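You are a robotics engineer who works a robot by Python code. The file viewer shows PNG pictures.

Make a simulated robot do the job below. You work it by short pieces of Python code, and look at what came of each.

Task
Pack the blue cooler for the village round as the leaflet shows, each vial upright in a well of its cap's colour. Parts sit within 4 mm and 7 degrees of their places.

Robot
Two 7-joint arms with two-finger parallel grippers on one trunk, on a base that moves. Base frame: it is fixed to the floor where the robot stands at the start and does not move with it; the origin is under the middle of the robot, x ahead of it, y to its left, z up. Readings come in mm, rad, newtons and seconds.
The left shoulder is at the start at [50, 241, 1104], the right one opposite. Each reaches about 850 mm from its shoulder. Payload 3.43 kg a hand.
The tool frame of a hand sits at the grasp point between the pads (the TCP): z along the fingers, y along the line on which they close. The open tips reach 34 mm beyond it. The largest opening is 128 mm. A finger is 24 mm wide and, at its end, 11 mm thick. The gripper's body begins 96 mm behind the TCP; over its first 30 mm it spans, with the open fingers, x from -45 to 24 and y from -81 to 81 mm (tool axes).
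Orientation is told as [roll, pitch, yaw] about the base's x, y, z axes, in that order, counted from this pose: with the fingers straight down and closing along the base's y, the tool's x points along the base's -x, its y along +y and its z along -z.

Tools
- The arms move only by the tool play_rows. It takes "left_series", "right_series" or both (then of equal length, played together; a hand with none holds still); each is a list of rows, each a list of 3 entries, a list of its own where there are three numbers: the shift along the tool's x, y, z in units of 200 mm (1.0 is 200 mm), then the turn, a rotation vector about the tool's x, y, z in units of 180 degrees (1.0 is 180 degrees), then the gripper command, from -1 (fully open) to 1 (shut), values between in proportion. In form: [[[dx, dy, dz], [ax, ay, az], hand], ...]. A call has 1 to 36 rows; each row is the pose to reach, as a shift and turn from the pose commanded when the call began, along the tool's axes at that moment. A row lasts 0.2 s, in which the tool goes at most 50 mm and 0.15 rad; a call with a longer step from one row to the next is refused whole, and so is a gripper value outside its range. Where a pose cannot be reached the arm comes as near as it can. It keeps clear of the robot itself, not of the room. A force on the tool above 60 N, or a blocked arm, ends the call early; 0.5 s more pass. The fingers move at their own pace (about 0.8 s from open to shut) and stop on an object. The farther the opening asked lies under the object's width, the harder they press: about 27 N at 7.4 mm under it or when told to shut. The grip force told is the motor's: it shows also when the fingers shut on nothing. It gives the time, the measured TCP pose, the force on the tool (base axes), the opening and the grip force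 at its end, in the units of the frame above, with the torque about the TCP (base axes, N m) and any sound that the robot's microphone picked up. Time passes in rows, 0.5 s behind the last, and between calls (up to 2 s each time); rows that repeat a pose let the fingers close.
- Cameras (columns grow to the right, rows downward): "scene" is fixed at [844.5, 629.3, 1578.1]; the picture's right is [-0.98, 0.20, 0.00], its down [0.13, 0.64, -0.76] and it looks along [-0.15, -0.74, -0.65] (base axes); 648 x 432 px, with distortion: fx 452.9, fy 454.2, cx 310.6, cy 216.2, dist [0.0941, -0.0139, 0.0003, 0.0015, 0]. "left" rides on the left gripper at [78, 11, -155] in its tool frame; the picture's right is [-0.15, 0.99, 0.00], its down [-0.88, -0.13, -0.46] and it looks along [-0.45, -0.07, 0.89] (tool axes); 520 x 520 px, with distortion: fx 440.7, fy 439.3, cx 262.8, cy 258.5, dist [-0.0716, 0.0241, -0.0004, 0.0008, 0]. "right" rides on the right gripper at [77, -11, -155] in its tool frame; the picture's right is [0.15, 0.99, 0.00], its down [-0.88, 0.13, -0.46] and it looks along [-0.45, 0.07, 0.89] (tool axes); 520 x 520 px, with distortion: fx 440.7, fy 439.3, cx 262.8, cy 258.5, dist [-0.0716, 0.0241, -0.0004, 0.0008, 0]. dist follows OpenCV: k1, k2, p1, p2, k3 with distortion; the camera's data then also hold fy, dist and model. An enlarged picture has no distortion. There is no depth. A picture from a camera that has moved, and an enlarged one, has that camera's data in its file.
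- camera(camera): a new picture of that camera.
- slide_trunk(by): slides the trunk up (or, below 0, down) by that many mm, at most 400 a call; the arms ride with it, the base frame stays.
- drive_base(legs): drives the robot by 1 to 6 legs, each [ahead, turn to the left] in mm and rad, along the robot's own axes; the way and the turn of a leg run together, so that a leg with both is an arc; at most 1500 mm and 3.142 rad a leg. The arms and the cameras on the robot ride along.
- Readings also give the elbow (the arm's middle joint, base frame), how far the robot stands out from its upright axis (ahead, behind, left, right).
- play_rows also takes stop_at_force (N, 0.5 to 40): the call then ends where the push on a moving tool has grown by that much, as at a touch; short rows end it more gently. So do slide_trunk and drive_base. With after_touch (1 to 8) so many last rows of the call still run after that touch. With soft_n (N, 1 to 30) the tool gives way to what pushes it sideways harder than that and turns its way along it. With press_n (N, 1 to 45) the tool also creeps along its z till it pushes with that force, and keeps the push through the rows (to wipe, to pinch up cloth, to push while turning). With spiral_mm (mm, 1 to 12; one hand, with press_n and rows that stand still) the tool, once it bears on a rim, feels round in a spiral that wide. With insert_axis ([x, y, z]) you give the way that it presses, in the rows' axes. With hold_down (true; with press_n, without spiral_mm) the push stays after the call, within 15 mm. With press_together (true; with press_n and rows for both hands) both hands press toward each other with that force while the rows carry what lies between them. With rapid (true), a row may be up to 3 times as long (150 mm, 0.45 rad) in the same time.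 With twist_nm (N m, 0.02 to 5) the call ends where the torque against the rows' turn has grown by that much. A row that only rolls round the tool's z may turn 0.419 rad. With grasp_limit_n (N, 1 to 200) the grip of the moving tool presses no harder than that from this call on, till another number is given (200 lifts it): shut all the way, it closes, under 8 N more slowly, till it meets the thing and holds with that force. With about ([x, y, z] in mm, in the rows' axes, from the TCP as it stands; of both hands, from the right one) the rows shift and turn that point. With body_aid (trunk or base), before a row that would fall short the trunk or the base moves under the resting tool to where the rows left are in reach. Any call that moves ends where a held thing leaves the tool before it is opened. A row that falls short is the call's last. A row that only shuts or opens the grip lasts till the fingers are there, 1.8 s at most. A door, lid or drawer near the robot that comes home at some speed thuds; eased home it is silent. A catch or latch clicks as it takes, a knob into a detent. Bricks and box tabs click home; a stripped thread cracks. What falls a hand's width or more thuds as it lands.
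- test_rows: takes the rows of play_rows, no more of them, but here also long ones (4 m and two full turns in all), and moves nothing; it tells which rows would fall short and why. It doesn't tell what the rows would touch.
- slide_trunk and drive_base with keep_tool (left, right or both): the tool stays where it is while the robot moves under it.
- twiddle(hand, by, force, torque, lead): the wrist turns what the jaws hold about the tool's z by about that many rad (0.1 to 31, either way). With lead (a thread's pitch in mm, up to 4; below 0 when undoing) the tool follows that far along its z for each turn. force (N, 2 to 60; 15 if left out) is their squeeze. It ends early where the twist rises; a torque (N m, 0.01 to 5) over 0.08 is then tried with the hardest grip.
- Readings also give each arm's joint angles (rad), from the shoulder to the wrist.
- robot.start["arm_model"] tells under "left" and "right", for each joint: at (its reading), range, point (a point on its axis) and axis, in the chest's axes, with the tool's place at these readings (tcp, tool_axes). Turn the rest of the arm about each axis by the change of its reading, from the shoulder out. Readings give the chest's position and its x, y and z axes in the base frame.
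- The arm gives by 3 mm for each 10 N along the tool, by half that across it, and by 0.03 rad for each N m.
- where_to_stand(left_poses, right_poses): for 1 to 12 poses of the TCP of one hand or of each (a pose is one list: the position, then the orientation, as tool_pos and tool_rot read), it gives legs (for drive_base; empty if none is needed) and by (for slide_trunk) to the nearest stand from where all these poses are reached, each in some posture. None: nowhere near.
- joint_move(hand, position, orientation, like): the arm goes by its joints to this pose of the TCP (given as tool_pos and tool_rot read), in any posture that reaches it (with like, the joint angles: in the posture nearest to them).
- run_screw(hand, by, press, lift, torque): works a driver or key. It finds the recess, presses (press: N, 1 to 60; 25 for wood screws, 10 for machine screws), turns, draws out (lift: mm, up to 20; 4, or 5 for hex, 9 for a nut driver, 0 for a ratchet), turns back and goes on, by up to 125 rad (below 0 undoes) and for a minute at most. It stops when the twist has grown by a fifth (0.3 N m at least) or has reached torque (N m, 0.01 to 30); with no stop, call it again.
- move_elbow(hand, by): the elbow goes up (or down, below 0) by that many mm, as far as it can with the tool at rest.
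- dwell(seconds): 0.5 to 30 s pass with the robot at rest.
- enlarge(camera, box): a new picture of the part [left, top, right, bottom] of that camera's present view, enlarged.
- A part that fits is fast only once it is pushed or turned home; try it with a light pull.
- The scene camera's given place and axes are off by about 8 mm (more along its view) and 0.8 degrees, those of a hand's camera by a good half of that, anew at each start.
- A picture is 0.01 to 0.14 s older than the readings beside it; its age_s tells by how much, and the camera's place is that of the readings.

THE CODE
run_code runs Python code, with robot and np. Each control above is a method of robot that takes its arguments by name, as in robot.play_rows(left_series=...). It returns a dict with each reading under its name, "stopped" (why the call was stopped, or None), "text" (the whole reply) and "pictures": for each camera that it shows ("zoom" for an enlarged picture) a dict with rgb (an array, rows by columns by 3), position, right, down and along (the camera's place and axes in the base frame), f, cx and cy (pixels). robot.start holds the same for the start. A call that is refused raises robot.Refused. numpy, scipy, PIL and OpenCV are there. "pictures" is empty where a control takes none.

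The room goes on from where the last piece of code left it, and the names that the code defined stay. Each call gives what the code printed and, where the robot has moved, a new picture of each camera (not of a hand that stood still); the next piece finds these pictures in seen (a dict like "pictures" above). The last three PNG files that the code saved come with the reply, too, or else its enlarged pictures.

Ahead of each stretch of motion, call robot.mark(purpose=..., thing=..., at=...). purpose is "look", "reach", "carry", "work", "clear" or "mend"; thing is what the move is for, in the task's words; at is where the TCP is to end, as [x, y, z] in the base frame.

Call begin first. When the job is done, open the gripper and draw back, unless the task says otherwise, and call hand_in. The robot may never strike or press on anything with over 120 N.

Request:
begin()

```text
The code runs in /workdir/runs/start0.
time: 0.0
left_tool_pos: [273.5, 135.2, 1157.4]
left_tool_rot: [-0.002, 0.002, 0.0]
left_contact_force: [0.0, 1.1, -0.4]
left_moment: [0.02, 0.03, -0.04]
left_grip_width: 127.6
left_grasp_force: 0.1
left_joint angles: [2.136, 0.6, -1.154, 1.925, -0.799, 2.011, -1.529]
left_elbow: [271.2, 398.3, 1251.1]
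right_tool_pos: [389.4, -205.8, 1132.1]
right_tool_rot: [0.002, 0.002, -0.002]
right_contact_force: [0.0, -0.9, -0.3]
right_moment: [0.0, 0.02, -0.01]
right_grip_width: 128.2
right_grasp_force: 0.1
right_joint angles: [2.121, 0.744, -1.419, 1.7, -1.056, 2.011, -2.035]
right_elbow: [253.4, -437.9, 1231.8]
trunk travel left (down, up): [-275.0, 126.0]
robot x, y, heading: [-3.8, 2.3, -0.002]
stands out: [436.0, 280.0, 469.0, 502.0]
chest position: [-0.6, -0.3, 1104.7]
chest axes: [[1.0, 0.0, 0.0], [0.0, 1.0, 0.0], [0.0, 0.0, 1.0]]
at 0 s; pictures: scene, right, left
```

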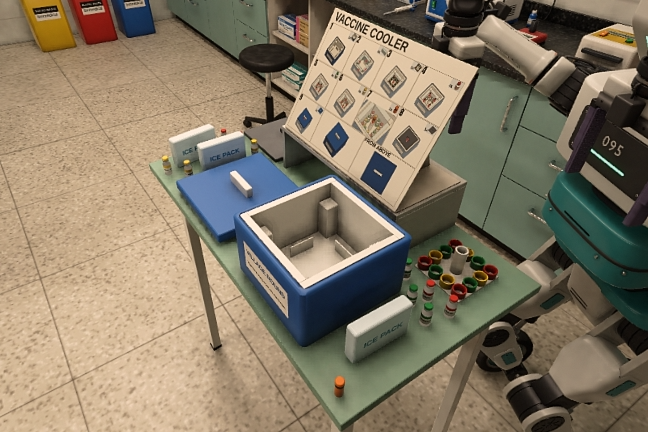

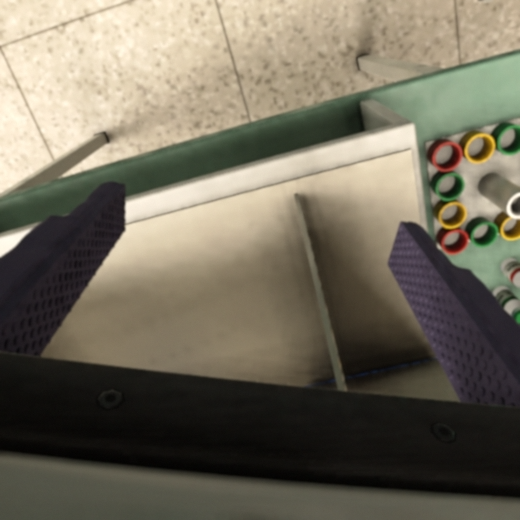

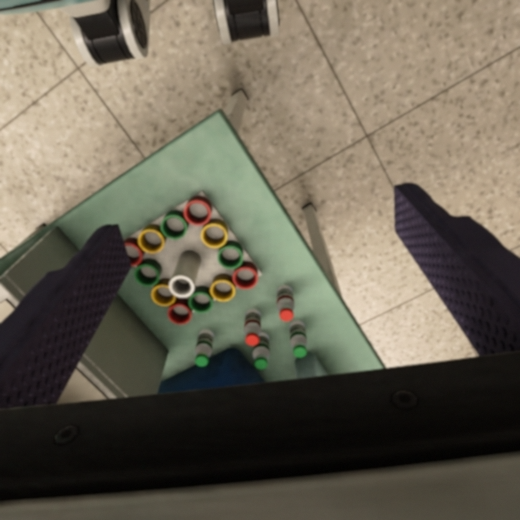

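```python
from PIL import Image
import cv2
print(robot.start.keys())
def save(p,name,scale=1):
    im=Image.fromarray(p['rgb'].astype(np.uint8))
    if scale!=1: im=im.resize((int(im.width*scale),int(im.height*scale)),Image.LANCZOS)
    im.save(name)
r=robot.enlarge(camera='scene',box=[280,0,490,220])
z=r['pictures']['zoom']; print({k:(v if k!='rgb' else v.shape) for k,v in z.items()})
save(z,'leaf.png')
for k,v in robot.start['pictures'].items(): print(k,{a:(b if a!='rgb' else b.shape) for a,b in v.items()})
print(robot.start['arm_model'])
```

```text
dict_keys(['stopped', 'text', 'time', 'left_tool_pos', 'left_tool_rot', 'left_contact_force', 'left_moment', 'left_grip_width', 'left_grasp_force', 'left_joint angles', 'left_elbow', 'right_tool_pos', 'right_tool_rot', 'right_contact_force', 'right_moment', 'right_grip_width', 'right_grasp_force', 'right_joint angles', 'right_elbow', 'trunk travel left (down, up)', 'robot x, y, heading', 'stands out', 'chest position', 'chest axes', 'pictures', 'arm_model'])
{'position': array([ 844.5,  629.3, 1578.1]), 'right': array([-0.9793,  0.2026,  0.    ]), 'down': array([ 0.1318,  0.637 , -0.7595]), 'along': array([-0.1539, -0.7438, -0.6505]), 'f': 918.0, 'cx': 175.9, 'cy': 428.6, 'age_s': 0.1, 'rgb': (436, 648, 3)}
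scene {'position': array([ 844.5,  629.3, 1578.1]), 'right': array([-0.9793,  0.2026,  0.    ]), 'down': array([ 0.1318,  0.637 , -0.7595]), 'along': array([-0.1539, -0.7438, -0.6505]), 'f': 452.9, 'cx': 310.6, 'cy': 216.2, 'fy': 454.2, 'dist': array([ 0.0941, -0.0139,  0.0003,  0.0015,  0.    ]), 'model': 'radial', 'age_s': 0.1, 'rgb': (432, 648, 3)}
right {'position': array([ 312.3, -216.8, 1288.9]), 'right': array([-0.1461,  0.9893,  0.0016]), 'down': array([0.881 , 0.1293, 0.4551]), 'along': array([ 0.4501,  0.0679, -0.8904]), 'f': 440.7, 'cx': 262.8, 'cy': 258.5, 'fy': 439.3, 'dist': array([-0.0716,  0.0241, -0.0004,  0.0008,  0.    ]), 'model': 'radial', 'age_s': 0.042, 'rgb': (520, 520, 3)}
left {'position': array([ 196.5,  146.4, 1312.9]), 'right': array([ 0.1445,  0.9895, -0.0015]), 'down': array([ 0.8812, -0.128 ,  0.4552]), 'along': array([ 0.4501, -0.067 , -0.8905]), 'f': 440.7, 'cx': 262.8, 'cy': 258.5, 'fy': 439.3, 'dist': array([-0.0716,  0.0241, -0.0004,  0.0008,  0.    ]), 'model': 'radial', 'age_s': 0.057, 'rgb': (520, 520, 3)}
{'left': {'at': [2.13698, 0.59987, -1.15366, 1.92597, -0.79901, 2.00992, -1.52856], 'range': [[-1.15192, 2.96706], [-0.40143, 2.56563], [-2.56563, 2.56563], [0.03491, 2.51327], [-2.86234, 2.86234], [-2.00713, 2.00713], [-3.00197, 3.00197]], 'point': [[50.0, 176.8, 0.0], [50.0, 241.2, 0.0], [114.8, 293.7, 41.2], [270.3, 401.1, 149.6], [281.3, 319.6, 203.2], [273.6, 135.2, 290.1], [273.6, 135.2, 235.1]], 'axis': [[0.0, -1.0, 0.0], [-0.5364, 0.0, 0.844], [-0.6966, -0.5645, -0.4427], [0.6834, -0.3345, -0.6489], [0.0376, 0.9038, -0.4263], [0.9991, -0.042, -0.0009], [0.0009, 0.0012, 1.0]], 'slides': [False, False, False, False, False, False, False], 'tcp': [273.4, 135.0, 54.1], 'tool_axes': [[-1.0, -0.0003, 0.0009], [-0.0003, 1.0, -0.0012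], [-0.0009, -0.0012, -1.0]]}, 'right': {'at': [2.1204, 0.74438, -1.4186, 1.70047, -1.05662, 2.00992, -2.0347], 'range': [[-1.15192, 2.96706], [-0.40143, 2.56563], [-2.56563, 2.56563], [0.03491, 2.51327], [-2.86234, 2.86234], [-2.00713, 2.00713], [-3.00197, 3.00197]], 'point': [[50.0, -176.7, 0.0], [50.0, -241.1, 0.0], [108.3, -304.2, 35.7], [254.3, -436.6, 128.7], [307.0, -370.6, 178.4], [390.0, -205.6, 265.2], [389.8, -205.5, 210.2]], 'axis': [[0.0, -1.0, 0.0], [0.5224, 0.0, -0.8527], [0.6272, -0.6775, 0.3842], [-0.6039, -0.1115, 0.7892], [0.4066, 0.8085, 0.4253], [-0.8939, 0.4482, 0.0026], [-0.0022, 0.0013, -1.0]], 'slides': [False, False, False, False, False, False, False], 'tcp': [389.5, -205.3, 29.2], 'tool_axes': [[-1.0, 0.001, 0.0022], [0.001, 1.0, 0.0013], [-0.0022, 0.0013, -1.0]]}}
at 0 s; pictures: leaf.png
```

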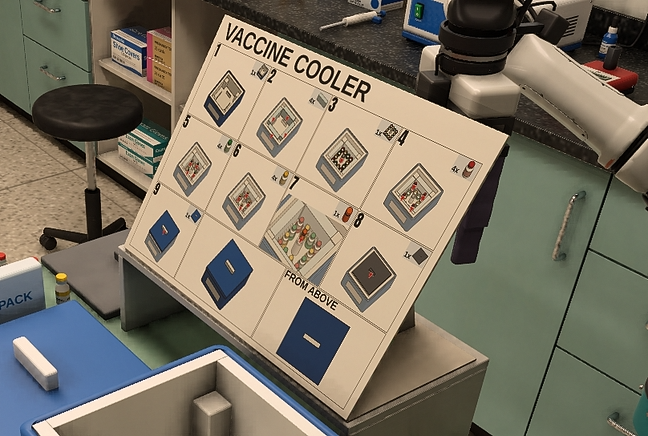

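```python
def zoom(cam,box,name=None,scale=1):
    r=robot.enlarge(camera=cam,box=box); z=r['pictures']['zoom']
    if name: save(z,name,scale)
    return z
z=zoom('scene',[310,25,418,97],'a.png',1.5)
z=zoom('scene',[375,40,483,130],'b.png',1.5)
z=zoom('scene',[285,65,393,150],'c.png',1.5)
```

```text
at 0 s; pictures: a.png, b.png, c.png
```

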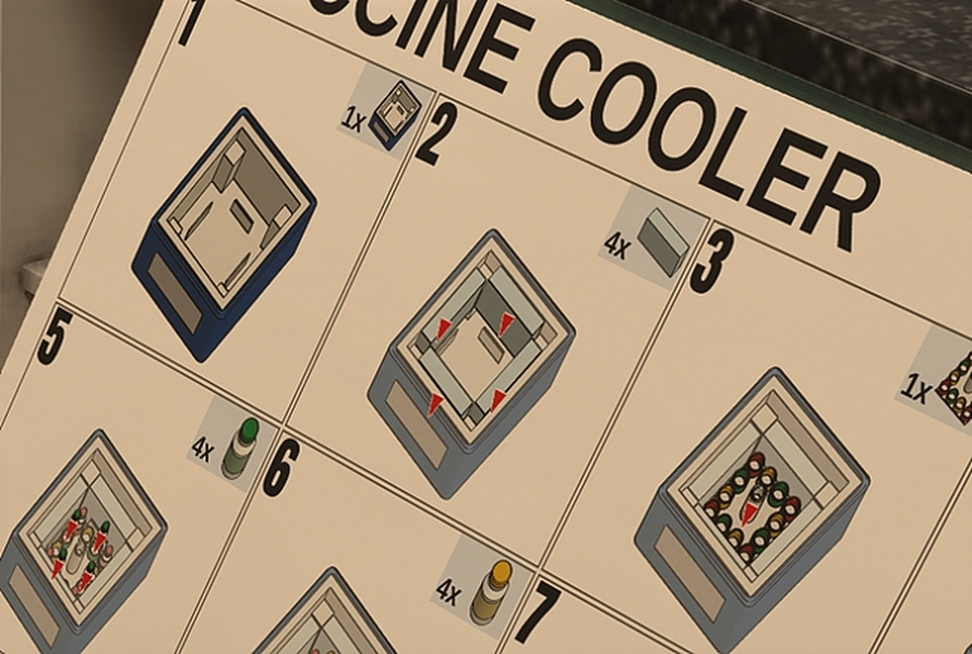

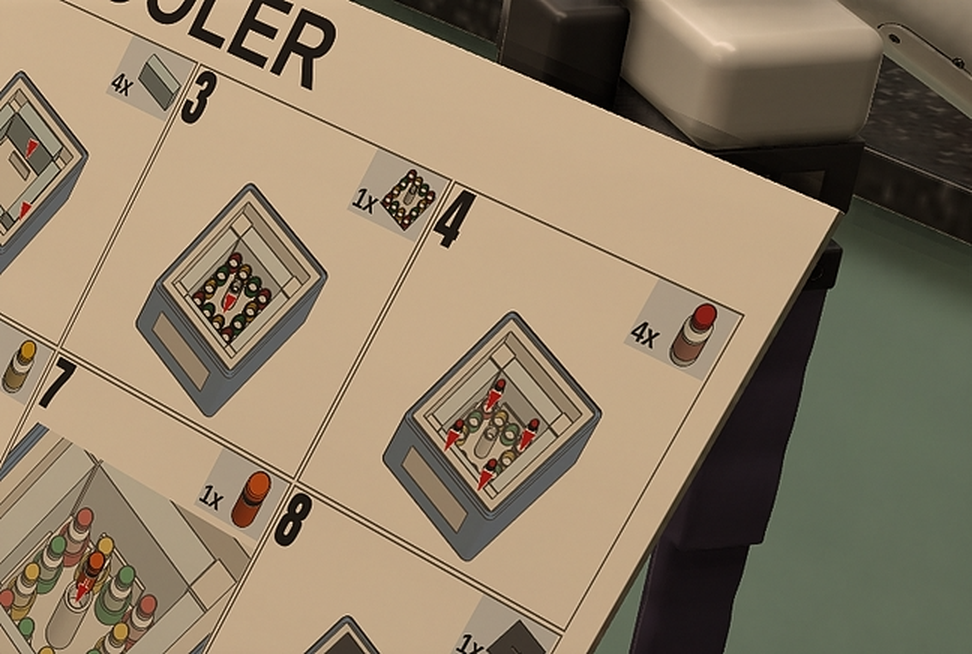

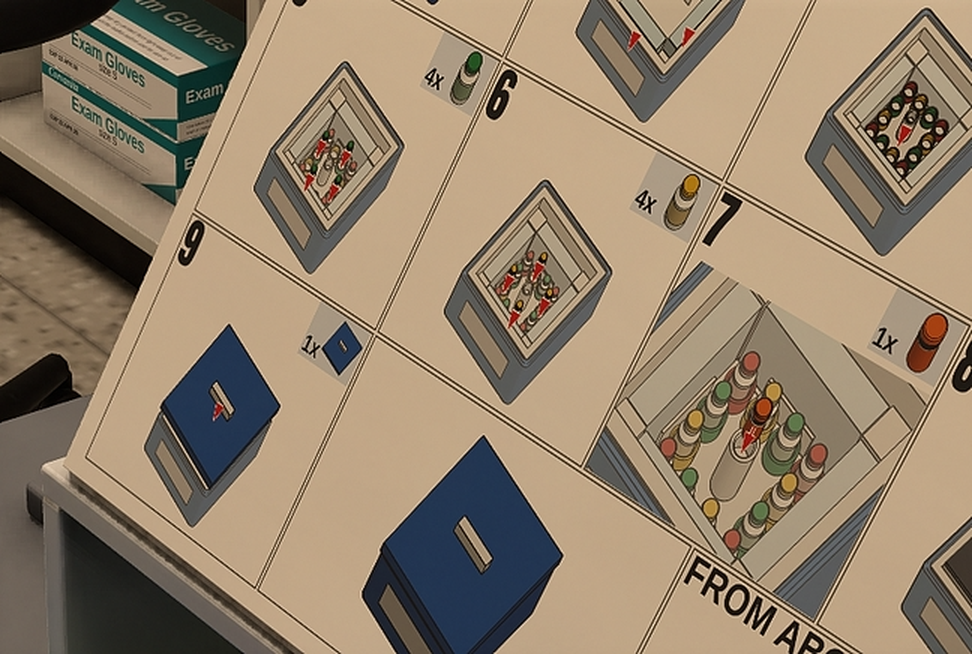

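```python
z=zoom('scene',[345,105,453,210],'a.png',1.5)
z=zoom('scene',[140,100,320,220],'b.png',1.6)
z=zoom('scene',[330,220,540,400],'c.png',1.6)
```

```text
at 0 s; pictures: a.png, b.png, c.png
```

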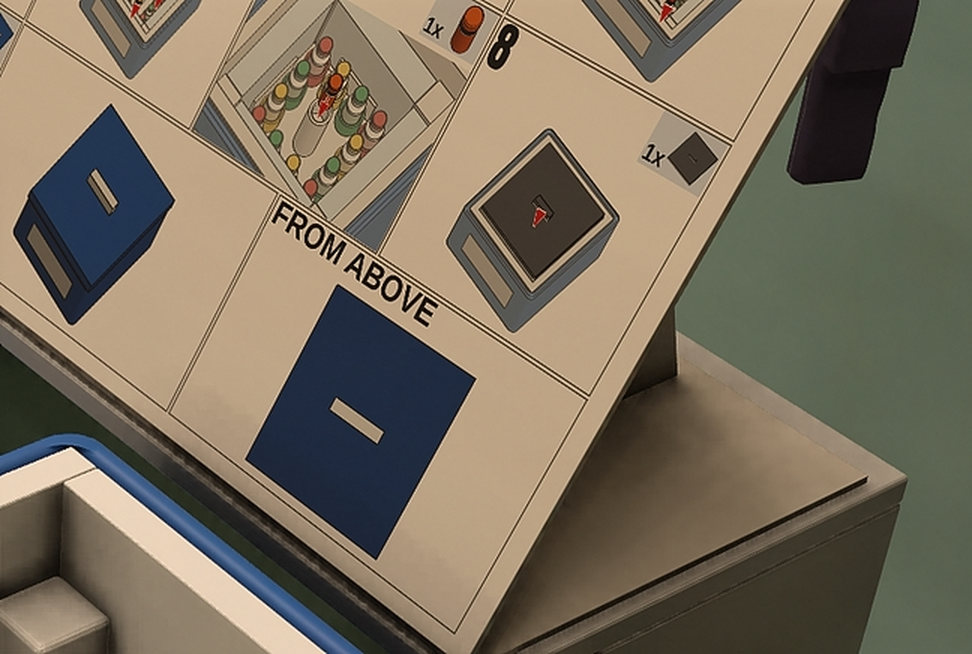

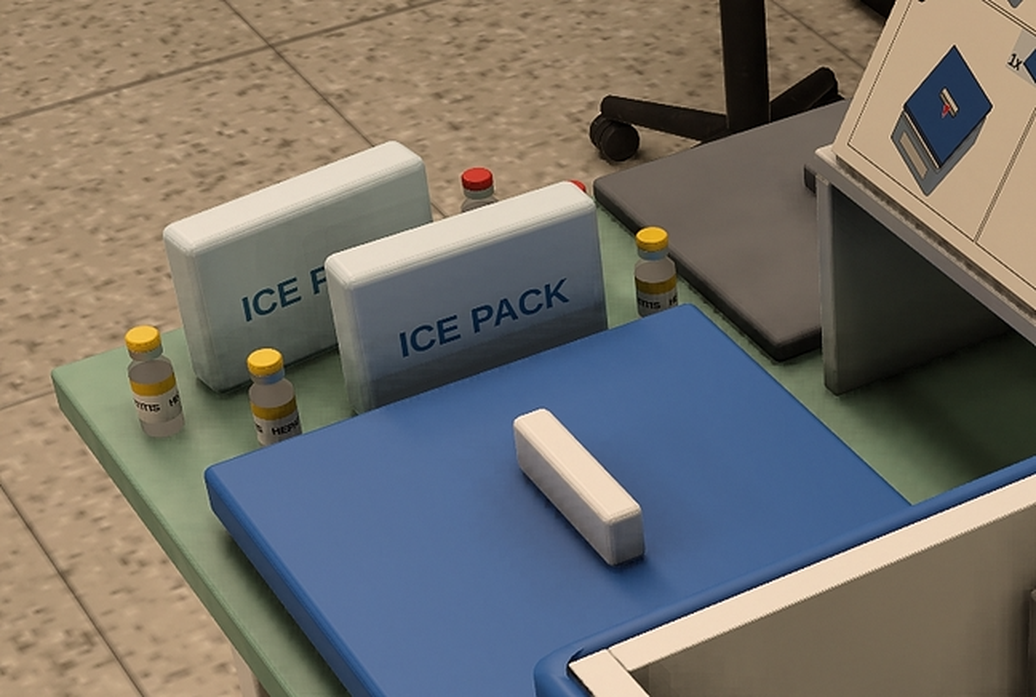

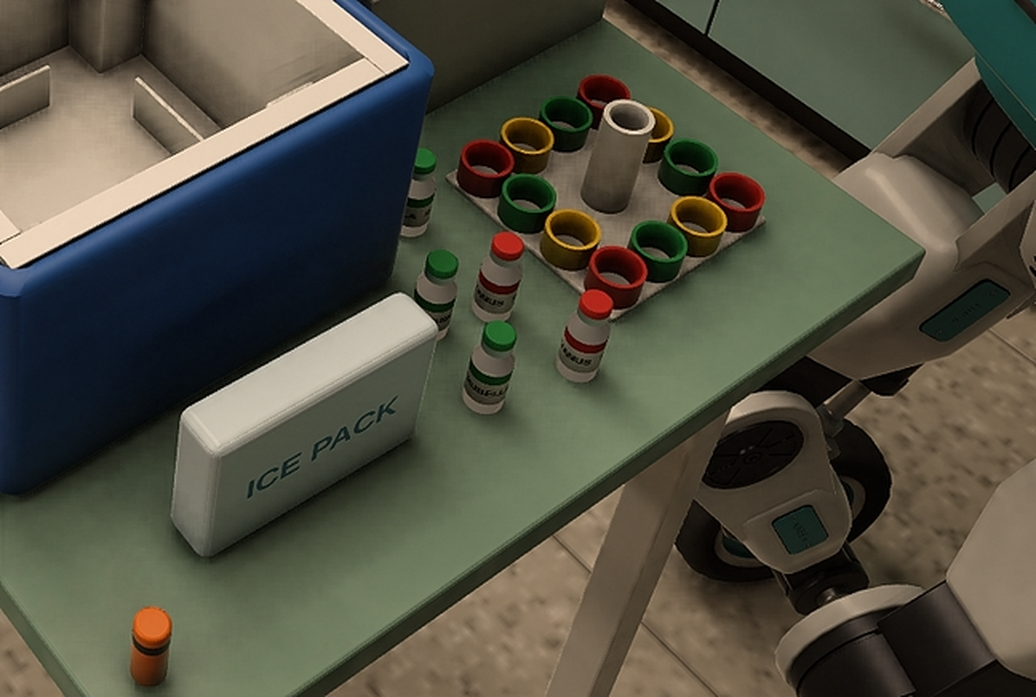

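```python
z=zoom('scene',[220,160,430,350],'a.png',1.6)
z=zoom('left',[100,170,340,410],'b.png',1.8)
z=zoom('right',[340,100,520,400],'c.png',1.8)
```

```text
at 0 s; pictures: a.png, b.png, c.png
```

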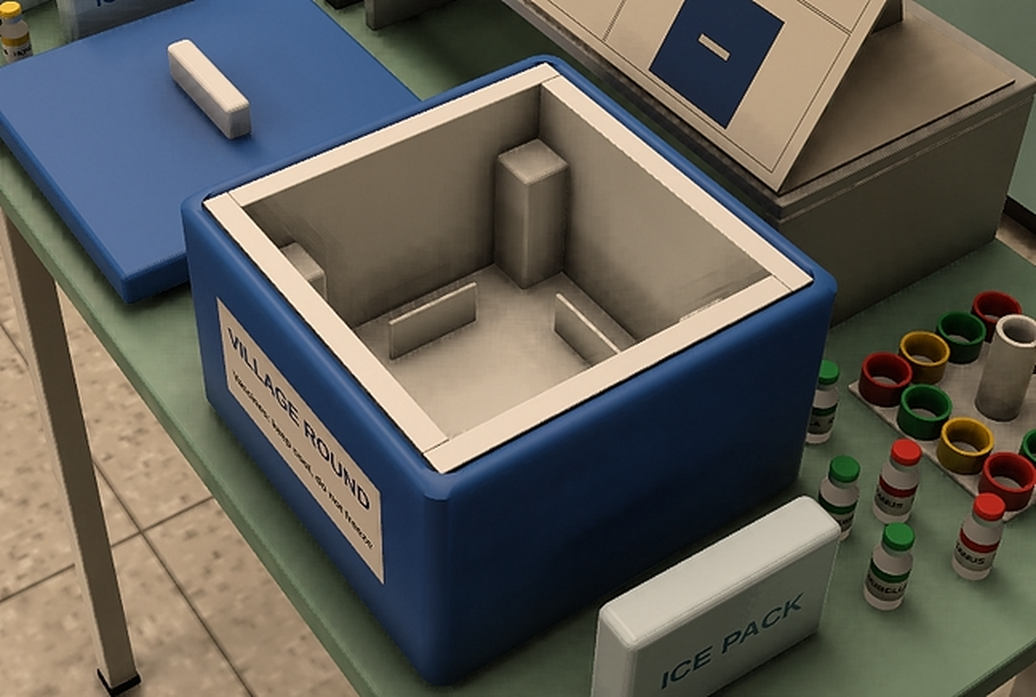

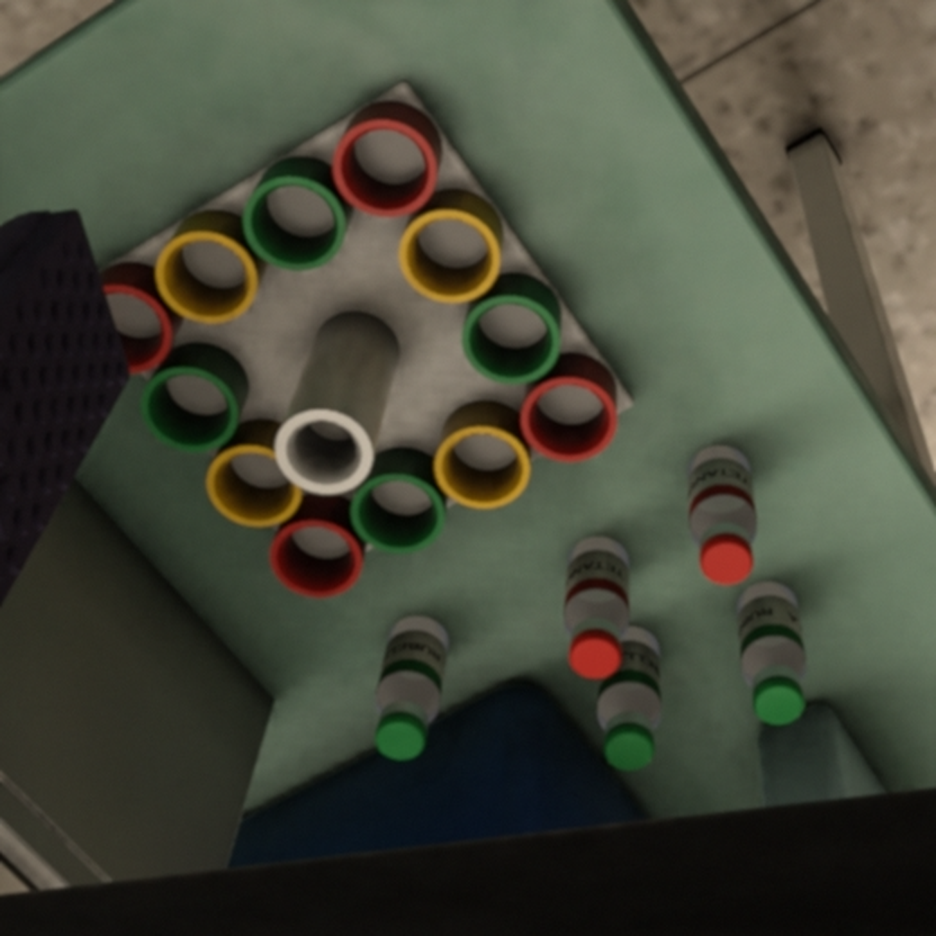

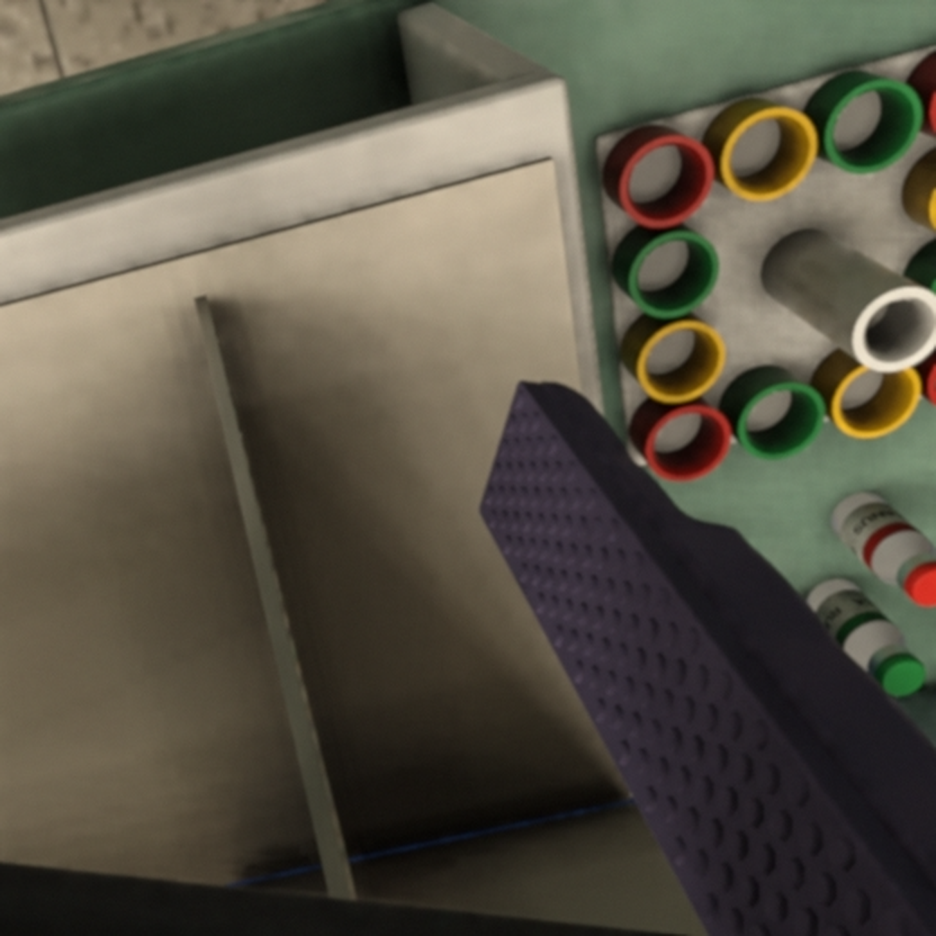

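```python
def ray(p,u,v,scale=1):
    u=(u+0.5)/scale-0.5; v=(v+0.5)/scale-0.5
    fy=p.get('fy',p['f'])
    if 'dist' in p and p['dist'] is not None:
        K=np.array([[p['f'],0,p['cx']],[0,fy,p['cy']],[0,0,1.]])
        x,y=cv2.undistortPoints(np.array([[[u,v]]],float),K,np.array(p['dist'],float))[0,0]
    else:
        x=(u-p['cx'])/p['f']; y=(v-p['cy'])/fy
    d=np.array(p['along'])+x*np.array(p['right'])+y*np.array(p['down'])
    return np.array(p['position'],float),d/np.linalg.norm(d)
def onz(p,u,v,z,scale=1):
    o,d=ray(p,u,v,scale); return o+d*(z-o[2])/d[2]
def tri(rays):
    A=np.zeros((3,3));b=np.zeros(3)
    for o,d in rays:
        M=np.eye(3)-np.outer(d,d);A+=M;b+=M@o
    X=np.linalg.solve(A,b)
    return X,[float(np.linalg.norm((np.eye(3)-np.outer(d,d))@(X-o))) for o,d in rays]
def proj(p,X,scale=1):
    X=np.atleast_2d(X)-np.array(p['position'])
    c=np.stack([X@p['right'],X@p['down'],X@p['along']],1)
    fy=p.get('fy',p['f'])
    K=np.array([[p['f'],0,p['cx']],[0,fy,p['cy']],[0,0,1.]])
    d=np.array(p['dist'],float) if 'dist' in p else np.zeros(5)
    uv=cv2.projectPoints(c,np.zeros(3),np.zeros(3),K,d)[0][:,0]
    return (uv+0.5)*scale-0.5
np.set_printoptions(precision=1,suppress=True)
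S1=zoom('scene',[330,220,540,400]);L1=zoom('left',[100,170,340,410]);R1=zoom('right',[340,100,520,400])
S2=zoom('scene',[220,160,430,350]);S3=zoom('scene',[140,100,320,220])
pts={'tube':[(S1,628,117,1.6),(L1,323,451,1.8),(R1,897,328,1.8)],
'red_near':[(S1,737,189,1.6),(L1,386,167,1.8)],
'red_left':[(S1,617,265,1.6),(L1,568,418,1.8)],
'red_far':[(S1,486,157,1.6),(L1,316,558,1.8),(R1,686,442,1.8)],
'red_right':[(S1,603,89,1.6),(R1,666,181,1.8)],
'vr1':[(S1,597,300,1.6),(L1,726,562,1.8)],
'vr2':[(S1,507,243,1.6),(L1,594,658,1.8)],
'vg1':[(S1,500,333,1.6),(L1,779,703,1.8)],
'vg2':[(S1,441,261,1.6),(L1,629,750,1.8)],
'vg3':[(S1,421,158,1.6),(L1,400,739,1.8),(R1,902,676,1.8)],
'rackcorner':[(S1,766,220,1.6),(L1,404,83,1.8)],
'rackcorner2':[(S1,614,318,1.6),(L1,633,403,1.8)],
}
for k,v in pts.items():
    X,e=tri([ray(*a) for a in v]);print(k,X,np.round(e,1))
s=robot.start['pictures']
print('table corner',tri([ray(S1,924,249,1.6),ray(s['left'],220,110)]))
```

```text
tube [410.6  34.3 920.1] [6.8 6.5 0.4]
red_near [349.4  58.6 876.3] [6.2 6.2]
red_left [435.2  94.8 876. ] [5.8 5.8]
red_far [471.6   9.6 877.2] [6.2 5.9 0.7]
red_right [385.1 -24.6 873.3] [2.9 2.9]
vr1 [472.1 136.1 906.3] [5.7 5.7]
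vr2 [499.9  93.3 906.8] [6. 6.]
vg1 [525.4 145.5 906.4] [5.5 5.5]
vg2 [536.2  98.1 907. ] [5.6 5.6]
vg3 [515.7  50.2 934.2] [15.8 21.  19.4]
rackcorner [331.9  65.7 856.7] [7.3 7.3]
rackcorner2 [442.3 113.5 858.4] [6.2 6.2]
table corner (array([253.7,  97.6, 848. ]), [5.615816115478954, 5.615816115479003])
at 0 s; pictures: 014_zoom.png, 015_zoom.png, 016_zoom.png
```

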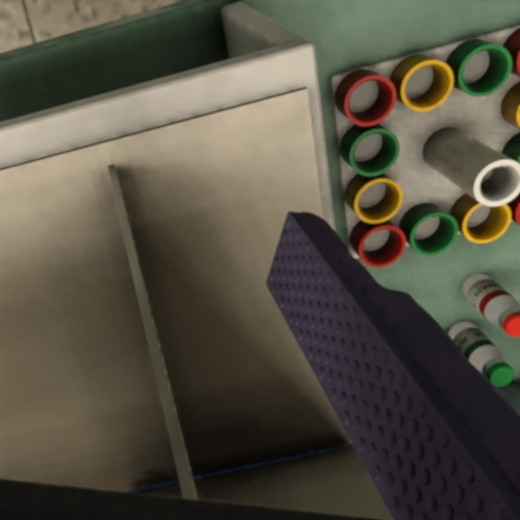

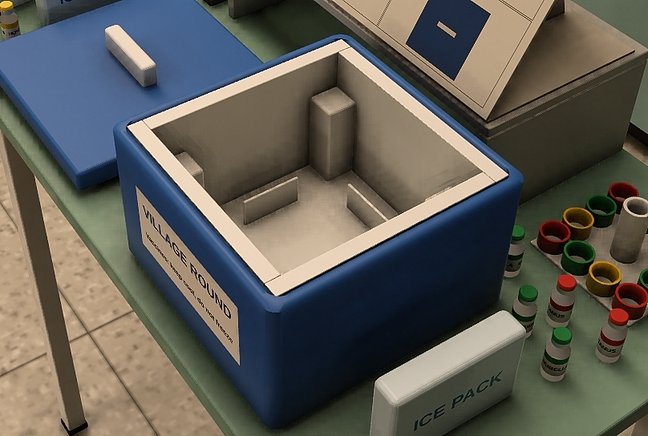

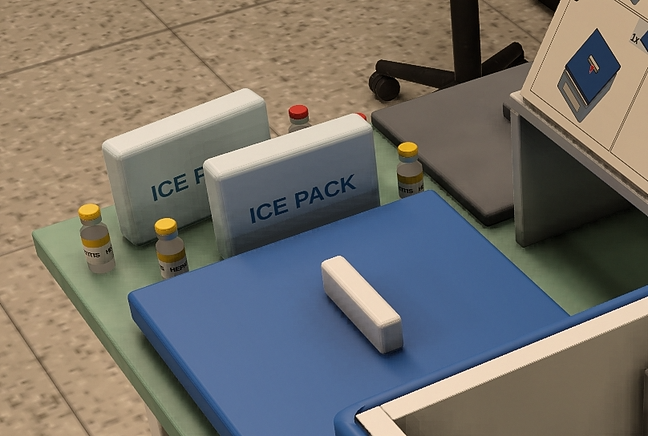

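```python
sc=s['scene']
T=850
def P(p,u,v,z,k=1): return onz(p,u,v,z,k)
print('table corners',P(S1,924,249,T,1.6),P(S3,52,372,T,1.6),P(sc,340,428,T))
print('ice L top',P(S1,180,413,T+80,1.6),P(S1,214,452,T+80,1.6),P(S1,437,325,T+80,1.6),P(S1,402,293,T+80,1.6),'bottom',P(S1,208,557,T,1.6),P(S1,413,438,T,1.6),P(S1,171,517,T,1.6))
print('logger',P(S1,150,676,T,1.6),P(S1,152,622,T+50,1.6))
for z in (980,990,1000,1010): print('cooler top inner white outer',z,[P(S2,u,v,z,1.6) for u,v in [(203,203),(546,63),(813,282),(441,473)]])
print('cooler bottom',P(S2,435,688,T,1.6),P(S2,800,480,T,1.6),P(S2,207,400,T,1.6))
print('lid',[P(S3,u,v,T+20,1.6) for u,v in [(208,470),(690,305)]],P(S2,124,277,T+20,1.6),P(S2,127,303,T,1.6))
print('ice far1',[P(S3,u,v,T+80,1.6) for u,v in [(165,230),(392,141),(424,160),(188,252)]],P(S3,217,392,T,1.6))
print('ice far2',[P(S3,u,v,T+80,1.6) for u,v in [(326,257),(568,181),(596,200),(350,283)]])
print('vials',[P(S3,u,v,906,1.6) for u,v in [(142,335),(264,358),(652,235),(477,175),(574,186)]])
print('pad',[P(S3,u,v,T+12,1.6) for u,v in [(595,180),(778,345),(843,100)]])
print('stand',P(S3,835,395,T,1.6),P(S1,604,20,T,1.6),P(L1,274,699,T,1.8))
print('board top', [ (z,P(sc,334,8,z),P(sc,478,68,z)) for z in (1150,1200,1250)])
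print('board bottom', [ (z,P(sc,284,126,z),P(sc,395,213,z)) for z in (950,970)])
# plan view
def plan(p,z,x0=150,x1=1050,y0=-800,y1=450,res=1.0):
    xs=np.arange(x1,x0,-res); ys=np.arange(y1,y0,-res)
    X,Y=np.meshgrid(xs,ys,indexing='ij')
    uv=proj(p,np.stack([X.ravel(),Y.ravel(),np.full(X.size,z)],1)).reshape(X.shape+(2,)).astype(np.float32)
    return cv2.remap(p['rgb'].astype(np.uint8),uv[...,0],uv[...,1],cv2.INTER_CUBIC)
im=plan(sc,850)
for x in range(200,1050,100): cv2.line(im,(0,1050-x),(1250,1050-x),(255,255,0),1);cv2.putText(im,str(x),(0,1050-x),0,0.5,(255,255,0))
for y in range(-700,450,100): cv2.line(im,(450-y,0),(450-y,900),(255,255,0),1);cv2.putText(im,str(y),(450-y,15),0,0.5,(255,255,0))
Image.fromarray(im).save('a.png')
```

```text
table corners [253.1 104.4 850. ] [1072.6 -517.8  850. ] [730.9 308.4 850. ]
ice L top [689.  181.1 930. ] [680.  203.4 930. ] [561.6 158.1 930. ] [570.6 137.2 930. ] bottom [677.9 204.6 850. ] [563.3 162.6 850. ] [689.1 181.1 850. ]
logger [718.1 255.  850. ] [720.2 258.  900. ]
cooler top inner white outer 980 [array([843.9, -87.9, 980. ]), array([ 628.1, -177.5,  980. ]), array([538.3,  40.1, 980. ]), array([752.7, 127.6, 980. ])]
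cooler top inner white outer 990 [array([843.9, -75.9, 990. ]), array([ 631.7, -164. ,  990. ]), array([543.4,  50. , 990. ]), array([754.2, 136. , 990. ])]
cooler top inner white outer 1000 [array([ 843.9,  -63.9, 1000. ]), array([ 635.3, -150.5, 1000. ]), array([ 548.5,   59.8, 1000. ]), array([ 755.7,  144.4, 1000. ])]
cooler top inner white outer 1010 [array([ 843.9,  -51.9, 1010. ]), array([ 638.9, -137. , 1010. ]), array([ 553.7,   69.7, 1010. ]), array([ 757.3,  152.7, 1010. ])]
cooler bottom [762.3 154.8 850. ] [536.7  64.3 850. ] [856.8 -64.  850. ]
lid [array([ 992.3, -390.4,  870. ]), array([ 761.6, -483.1,  870. ])] [ 897.7 -158.9  870. ] [ 898.5 -156.6  850. ]
ice far1 [array([1002.6, -503.5,  930. ]), array([ 895. , -567.2,  930. ]), array([ 880.4, -545.1,  930. ]), array([ 991.6, -481.2,  930. ])] [ 993.2 -483.8  850. ]
ice far2 [array([ 928.9, -463.8,  930. ]), array([ 813.1, -510.5,  930. ]), array([ 801.5, -489.9,  930. ]), array([ 918.5, -438.7,  930. ])]
vials [array([1016.3, -452.5,  906. ]), array([ 961.2, -421.7,  906. ]), array([ 776.4, -492.6,  906. ]), array([ 856.3, -567.9,  906. ]), array([ 809.4, -547.2,  906. ])]
pad [array([ 795.6, -628.2,  862. ]), array([ 722.8, -451.2,  862. ]), array([ 651.4, -688.4,  862. ])]
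stand [ 700.1 -420.6  850. ] [ 340.  -101.4  850. ] [548.9 -32.3 850. ]
board top [(1150, array([ 480.3, -785.8, 1150. ]), array([ 267.6, -287.8, 1150. ])), (1200, array([ 522.8, -620.5, 1200. ]), array([ 334.9, -180.7, 1200. ])), (1250, array([ 565.4, -455.2, 1250. ]), array([ 402.3,  -73.6, 1250. ]))]
board bottom [(950, array([ 690.5, -477.8,  950. ]), array([516.8, -62.6, 950. ])), (970, array([ 695.4, -442.6,  970. ]), array([527.2, -40.5, 970. ]))]
at 0 s; pictures: a.png
```

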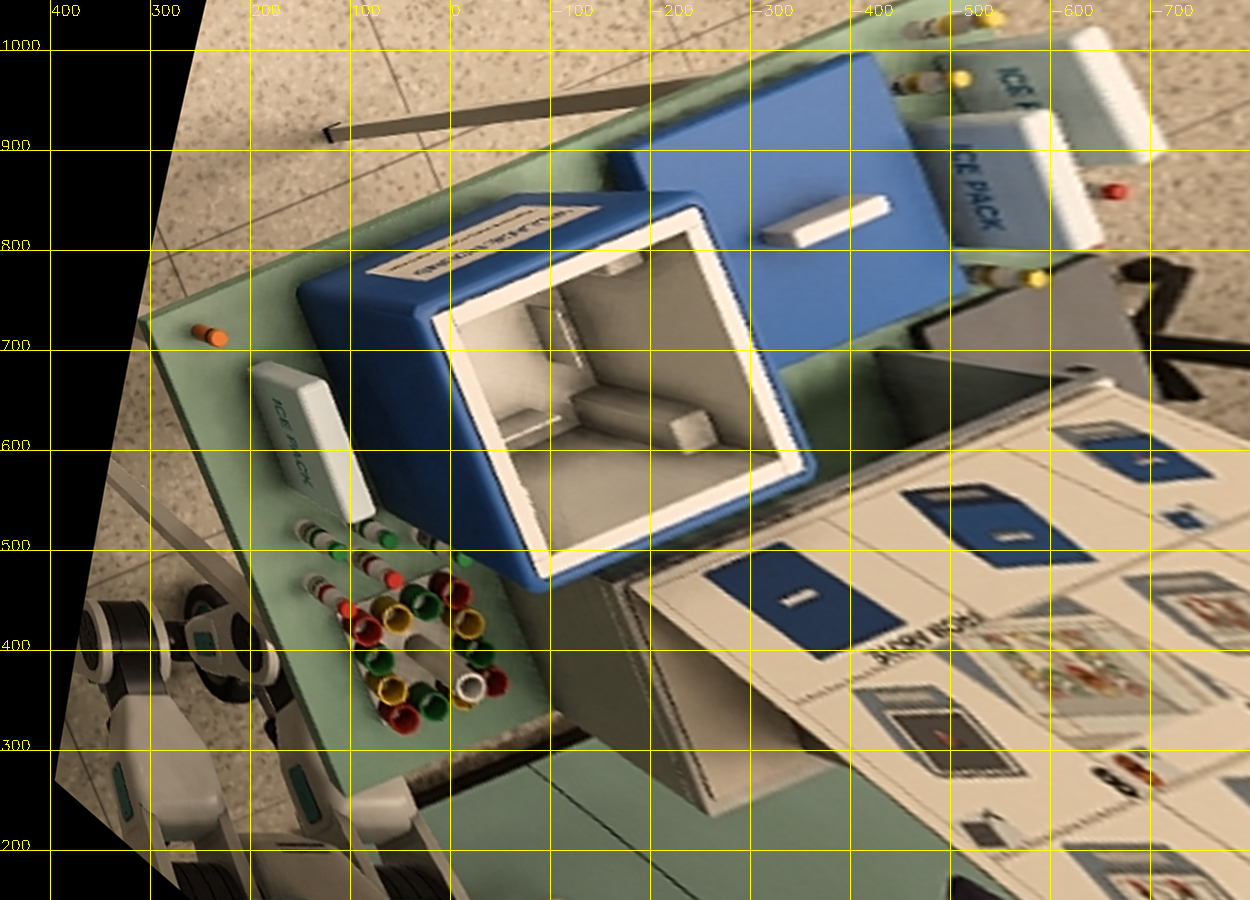

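```python
z=zoom('scene',[400,0,648,165],'a.png',1.7)
z=zoom('scene',[200,0,350,150],'b.png',1.7)
z=zoom('scene',[420,150,648,432],'c.png',1.7)
for u,v in [(460,215),(520,262),(170,15),(240,62),(270,95),(268,120),(45,50),(135,35),(217,347),(490,360),(520,420),(0,431),(647,431),(324,431),(0,216)]:
    print((u,v),onz(sc,u,v,0))
for u,v in [(0,0),(519,0),(519,200),(519,350),(390,370),(240,92),(308,204),(110,60),(245,38)]:
    print('L',(u,v),onz(s['left'],u,v,0))
for u,v in [(0,0),(519,0),(0,180),(104,137),(360,60)]:
    print('R',(u,v),onz(s['right'],u,v,0))
```

```text
(460, 215) [ -308.2 -1024.      0. ]
(520, 262) [-426.  -652.5    0. ]
(170, 15) [ 1267.9 -4669.9     0. ]
(240, 62) [  656.8 -3314.6     0. ]
(270, 95) [  487.8 -2640.4     0. ]
(268, 120) [  555.1 -2257.8     0. ]
(45, 50) [ 2304.8 -3840.6     0. ]
(135, 35) [ 1580.9 -4122.      0. ]
(217, 347) [ 997.5 -470.     0. ]
(490, 360) [ -32.  -205.7    0. ]
(520, 420) [-14.9  20.8   0. ]
(0, 431) [1711.1 -309.2    0. ]
(647, 431) [-400.2  121.6    0. ]
(324, 431) [654.2 -67.5   0. ]
(0, 216) [ 2045.  -1502.9     0. ]
L (0, 0) [  -6.1 -532.6    0. ]
L (519, 0) [194.8 829.7   0. ]
L (519, 200) [769.5 887.9   0. ]
L (519, 350) [1393.9  964.3    0. ]
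L (390, 370) [1414.4  466.1    0. ]
L (240, 92) [326.3  60.3   0. ]
L (308, 204) [689.2 216.4   0. ]
L (110, 60) [ 186.9 -281.9    0. ]
L (245, 38) [189.9  96.7   0. ]
R (0, 0) [ 313.1 -907.5    0. ]
R (519, 0) [117.  430.3  -0. ]
R (0, 180) [ 812.2 -959.7    0. ]
R (104, 137) [ 636.7 -634.7    0. ]
R (360, 60) [327.3  53.1   0. ]
at 0 s; pictures: a.png, b.png, c.png
```

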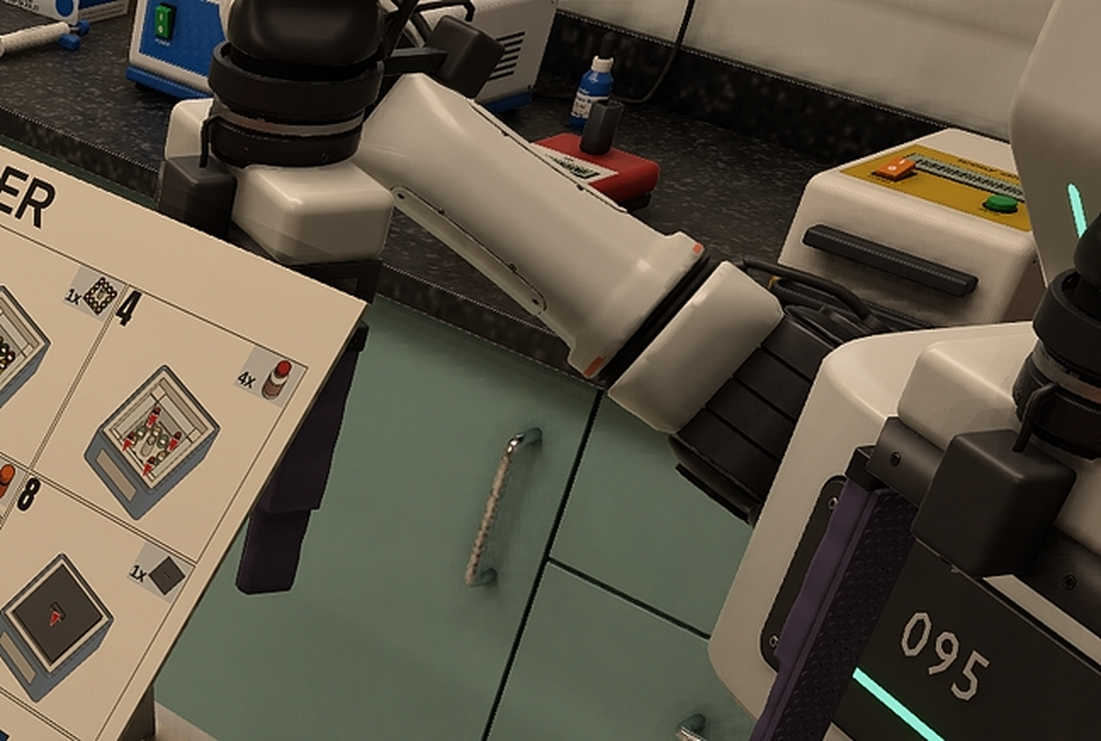

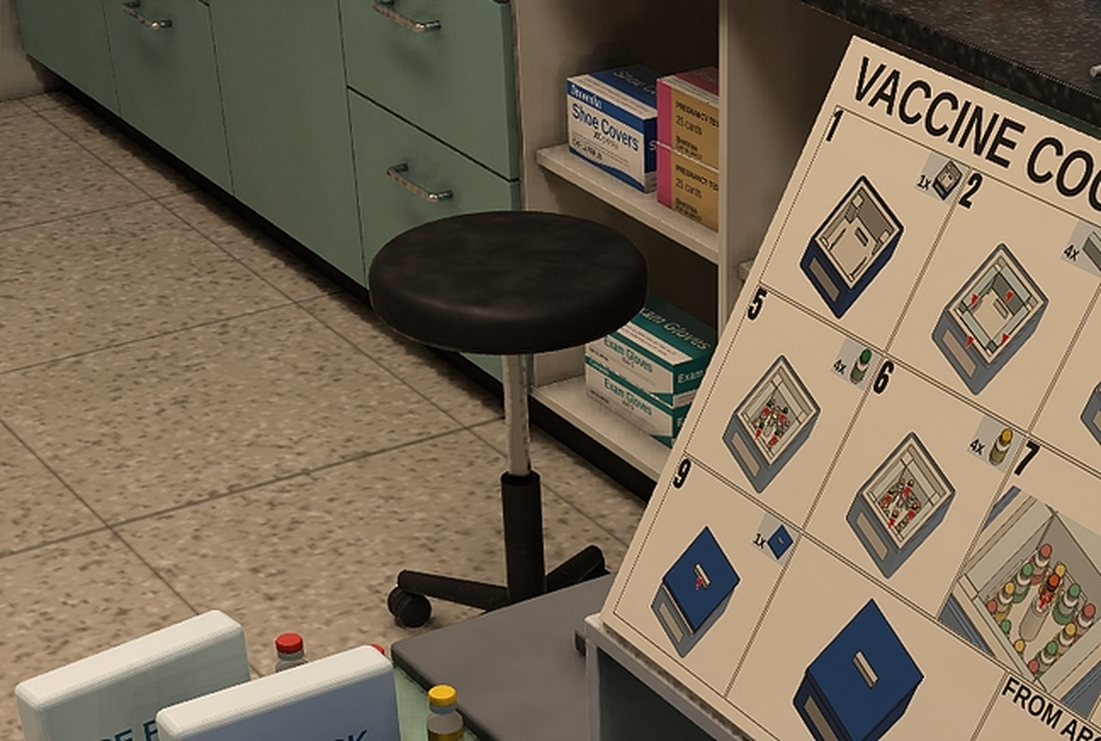

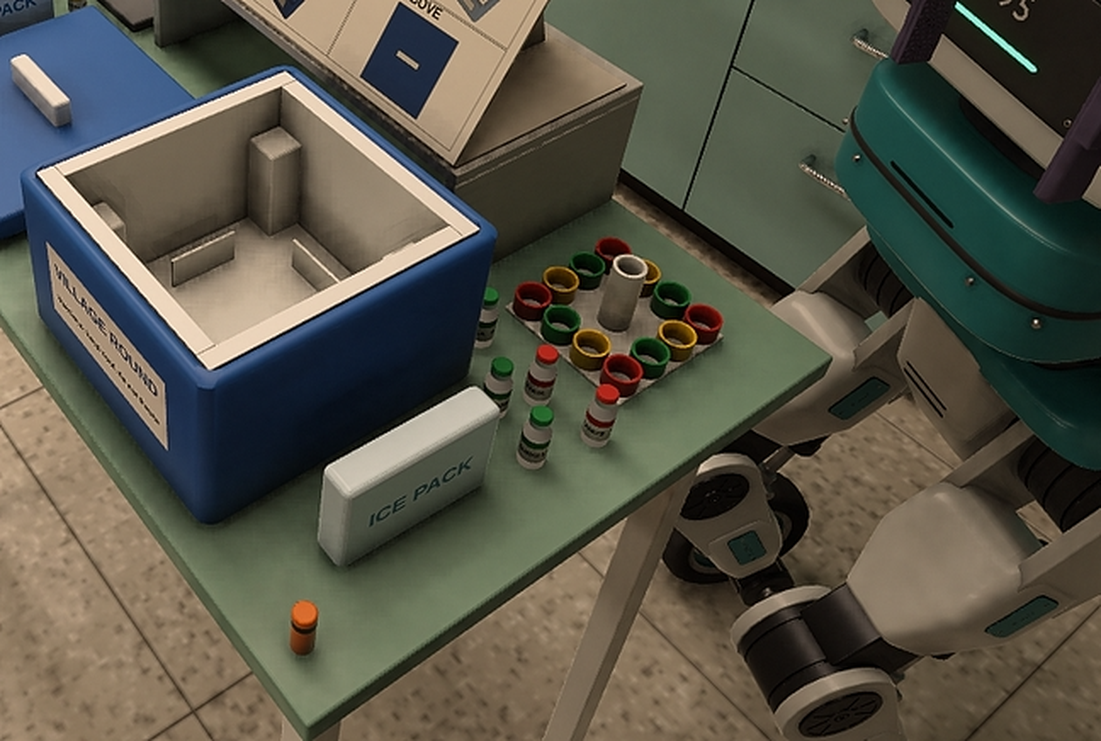

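```python
Z0={}
boxes={'far':[150,110,258,182],'far2':[200,110,308,182],'lid':[170,150,278,222],'lid2':[190,185,298,257],'cool_back':[280,165,388,237],'cool_left':[225,190,333,262],'cool_front':[260,240,368,312],'cool_right':[330,210,438,282],'cool_bot':[260,290,368,362],'rack':[395,235,503,307],'vials':[385,260,493,332],'ice':[325,290,433,362],'logger':[290,360,398,432],'pad':[230,100,338,172]}
for k,b in boxes.items(): Z0[k]=zoom('scene',b)
from scipy.optimize import least_squares
from scipy.spatial.transform import Rotation as Rot
def board(p):
    x,y,z,yaw,tilt,w,h=p
    U=np.array([np.cos(yaw),np.sin(yaw),0]);V=np.array([-np.sin(yaw),np.cos(yaw),0]);up=-U*np.sin(tilt)+np.array([0,0,np.cos(tilt)])
    o=np.array([x,y,z]);return np.array([o,o-V*w,o-V*w+up*h,o+up*h])
obs=np.array([(395,213),(284,126),(334,8),(478,68)])
for z0 in (950,965):
    f=lambda q:(proj(sc,board([q[0],q[1],z0,*q[2:]]))-obs).ravel()
    r=least_squares(f,[520,-50,0.39,0.5,440,300]);print(r.x,np.degrees(r.x[2:4]),r.fun);print(board([r.x[0],r.x[1],z0,*r.x[2:]]))
print('stand top corner vs bottom',[ (z,onz(S2,1035,80,z,1.6)) for z in (940,950,960,970)],onz(S2,997,240,850,1.6))
save(Z0['far'],'a.png',1.6);save(Z0['far2'],'b.png',1.6);save(Z0['cool_back'],'c.png',1.6)
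```

```text
[516.6 -63.2   0.4   0.5 448.6 318.3] [22.9 30.1] [-0.  -0.2 -0.   0.2  0.  -0.3  0.   0.2]
[[ 516.6  -63.2  950. ]
 [ 690.8 -476.6  950. ]
 [ 544.  -538.5 1225.5]
 [ 369.8 -125.1 1225.5]]
[524.5 -46.7   0.4   0.5 437.9 310.7] [22.9 30.1] [-0.  -0.2 -0.   0.2  0.  -0.3  0.   0.2]
[[ 524.5  -46.7  965. ]
 [ 694.5 -450.2  965. ]
 [ 551.2 -510.6 1233.9]
 [ 381.1 -107.1 1233.9]]
stand top corner vs bottom [(940, array([ 311. , -149.8,  940. ])), (950, array([ 319.4, -137.6,  950. ])), (960, array([ 327.7, -125.4,  960. ])), (970, array([ 336.1, -113.2,  970. ]))] [ 340.  -101.6  850. ]
at 0 s; pictures: a.png, b.png, c.png
```

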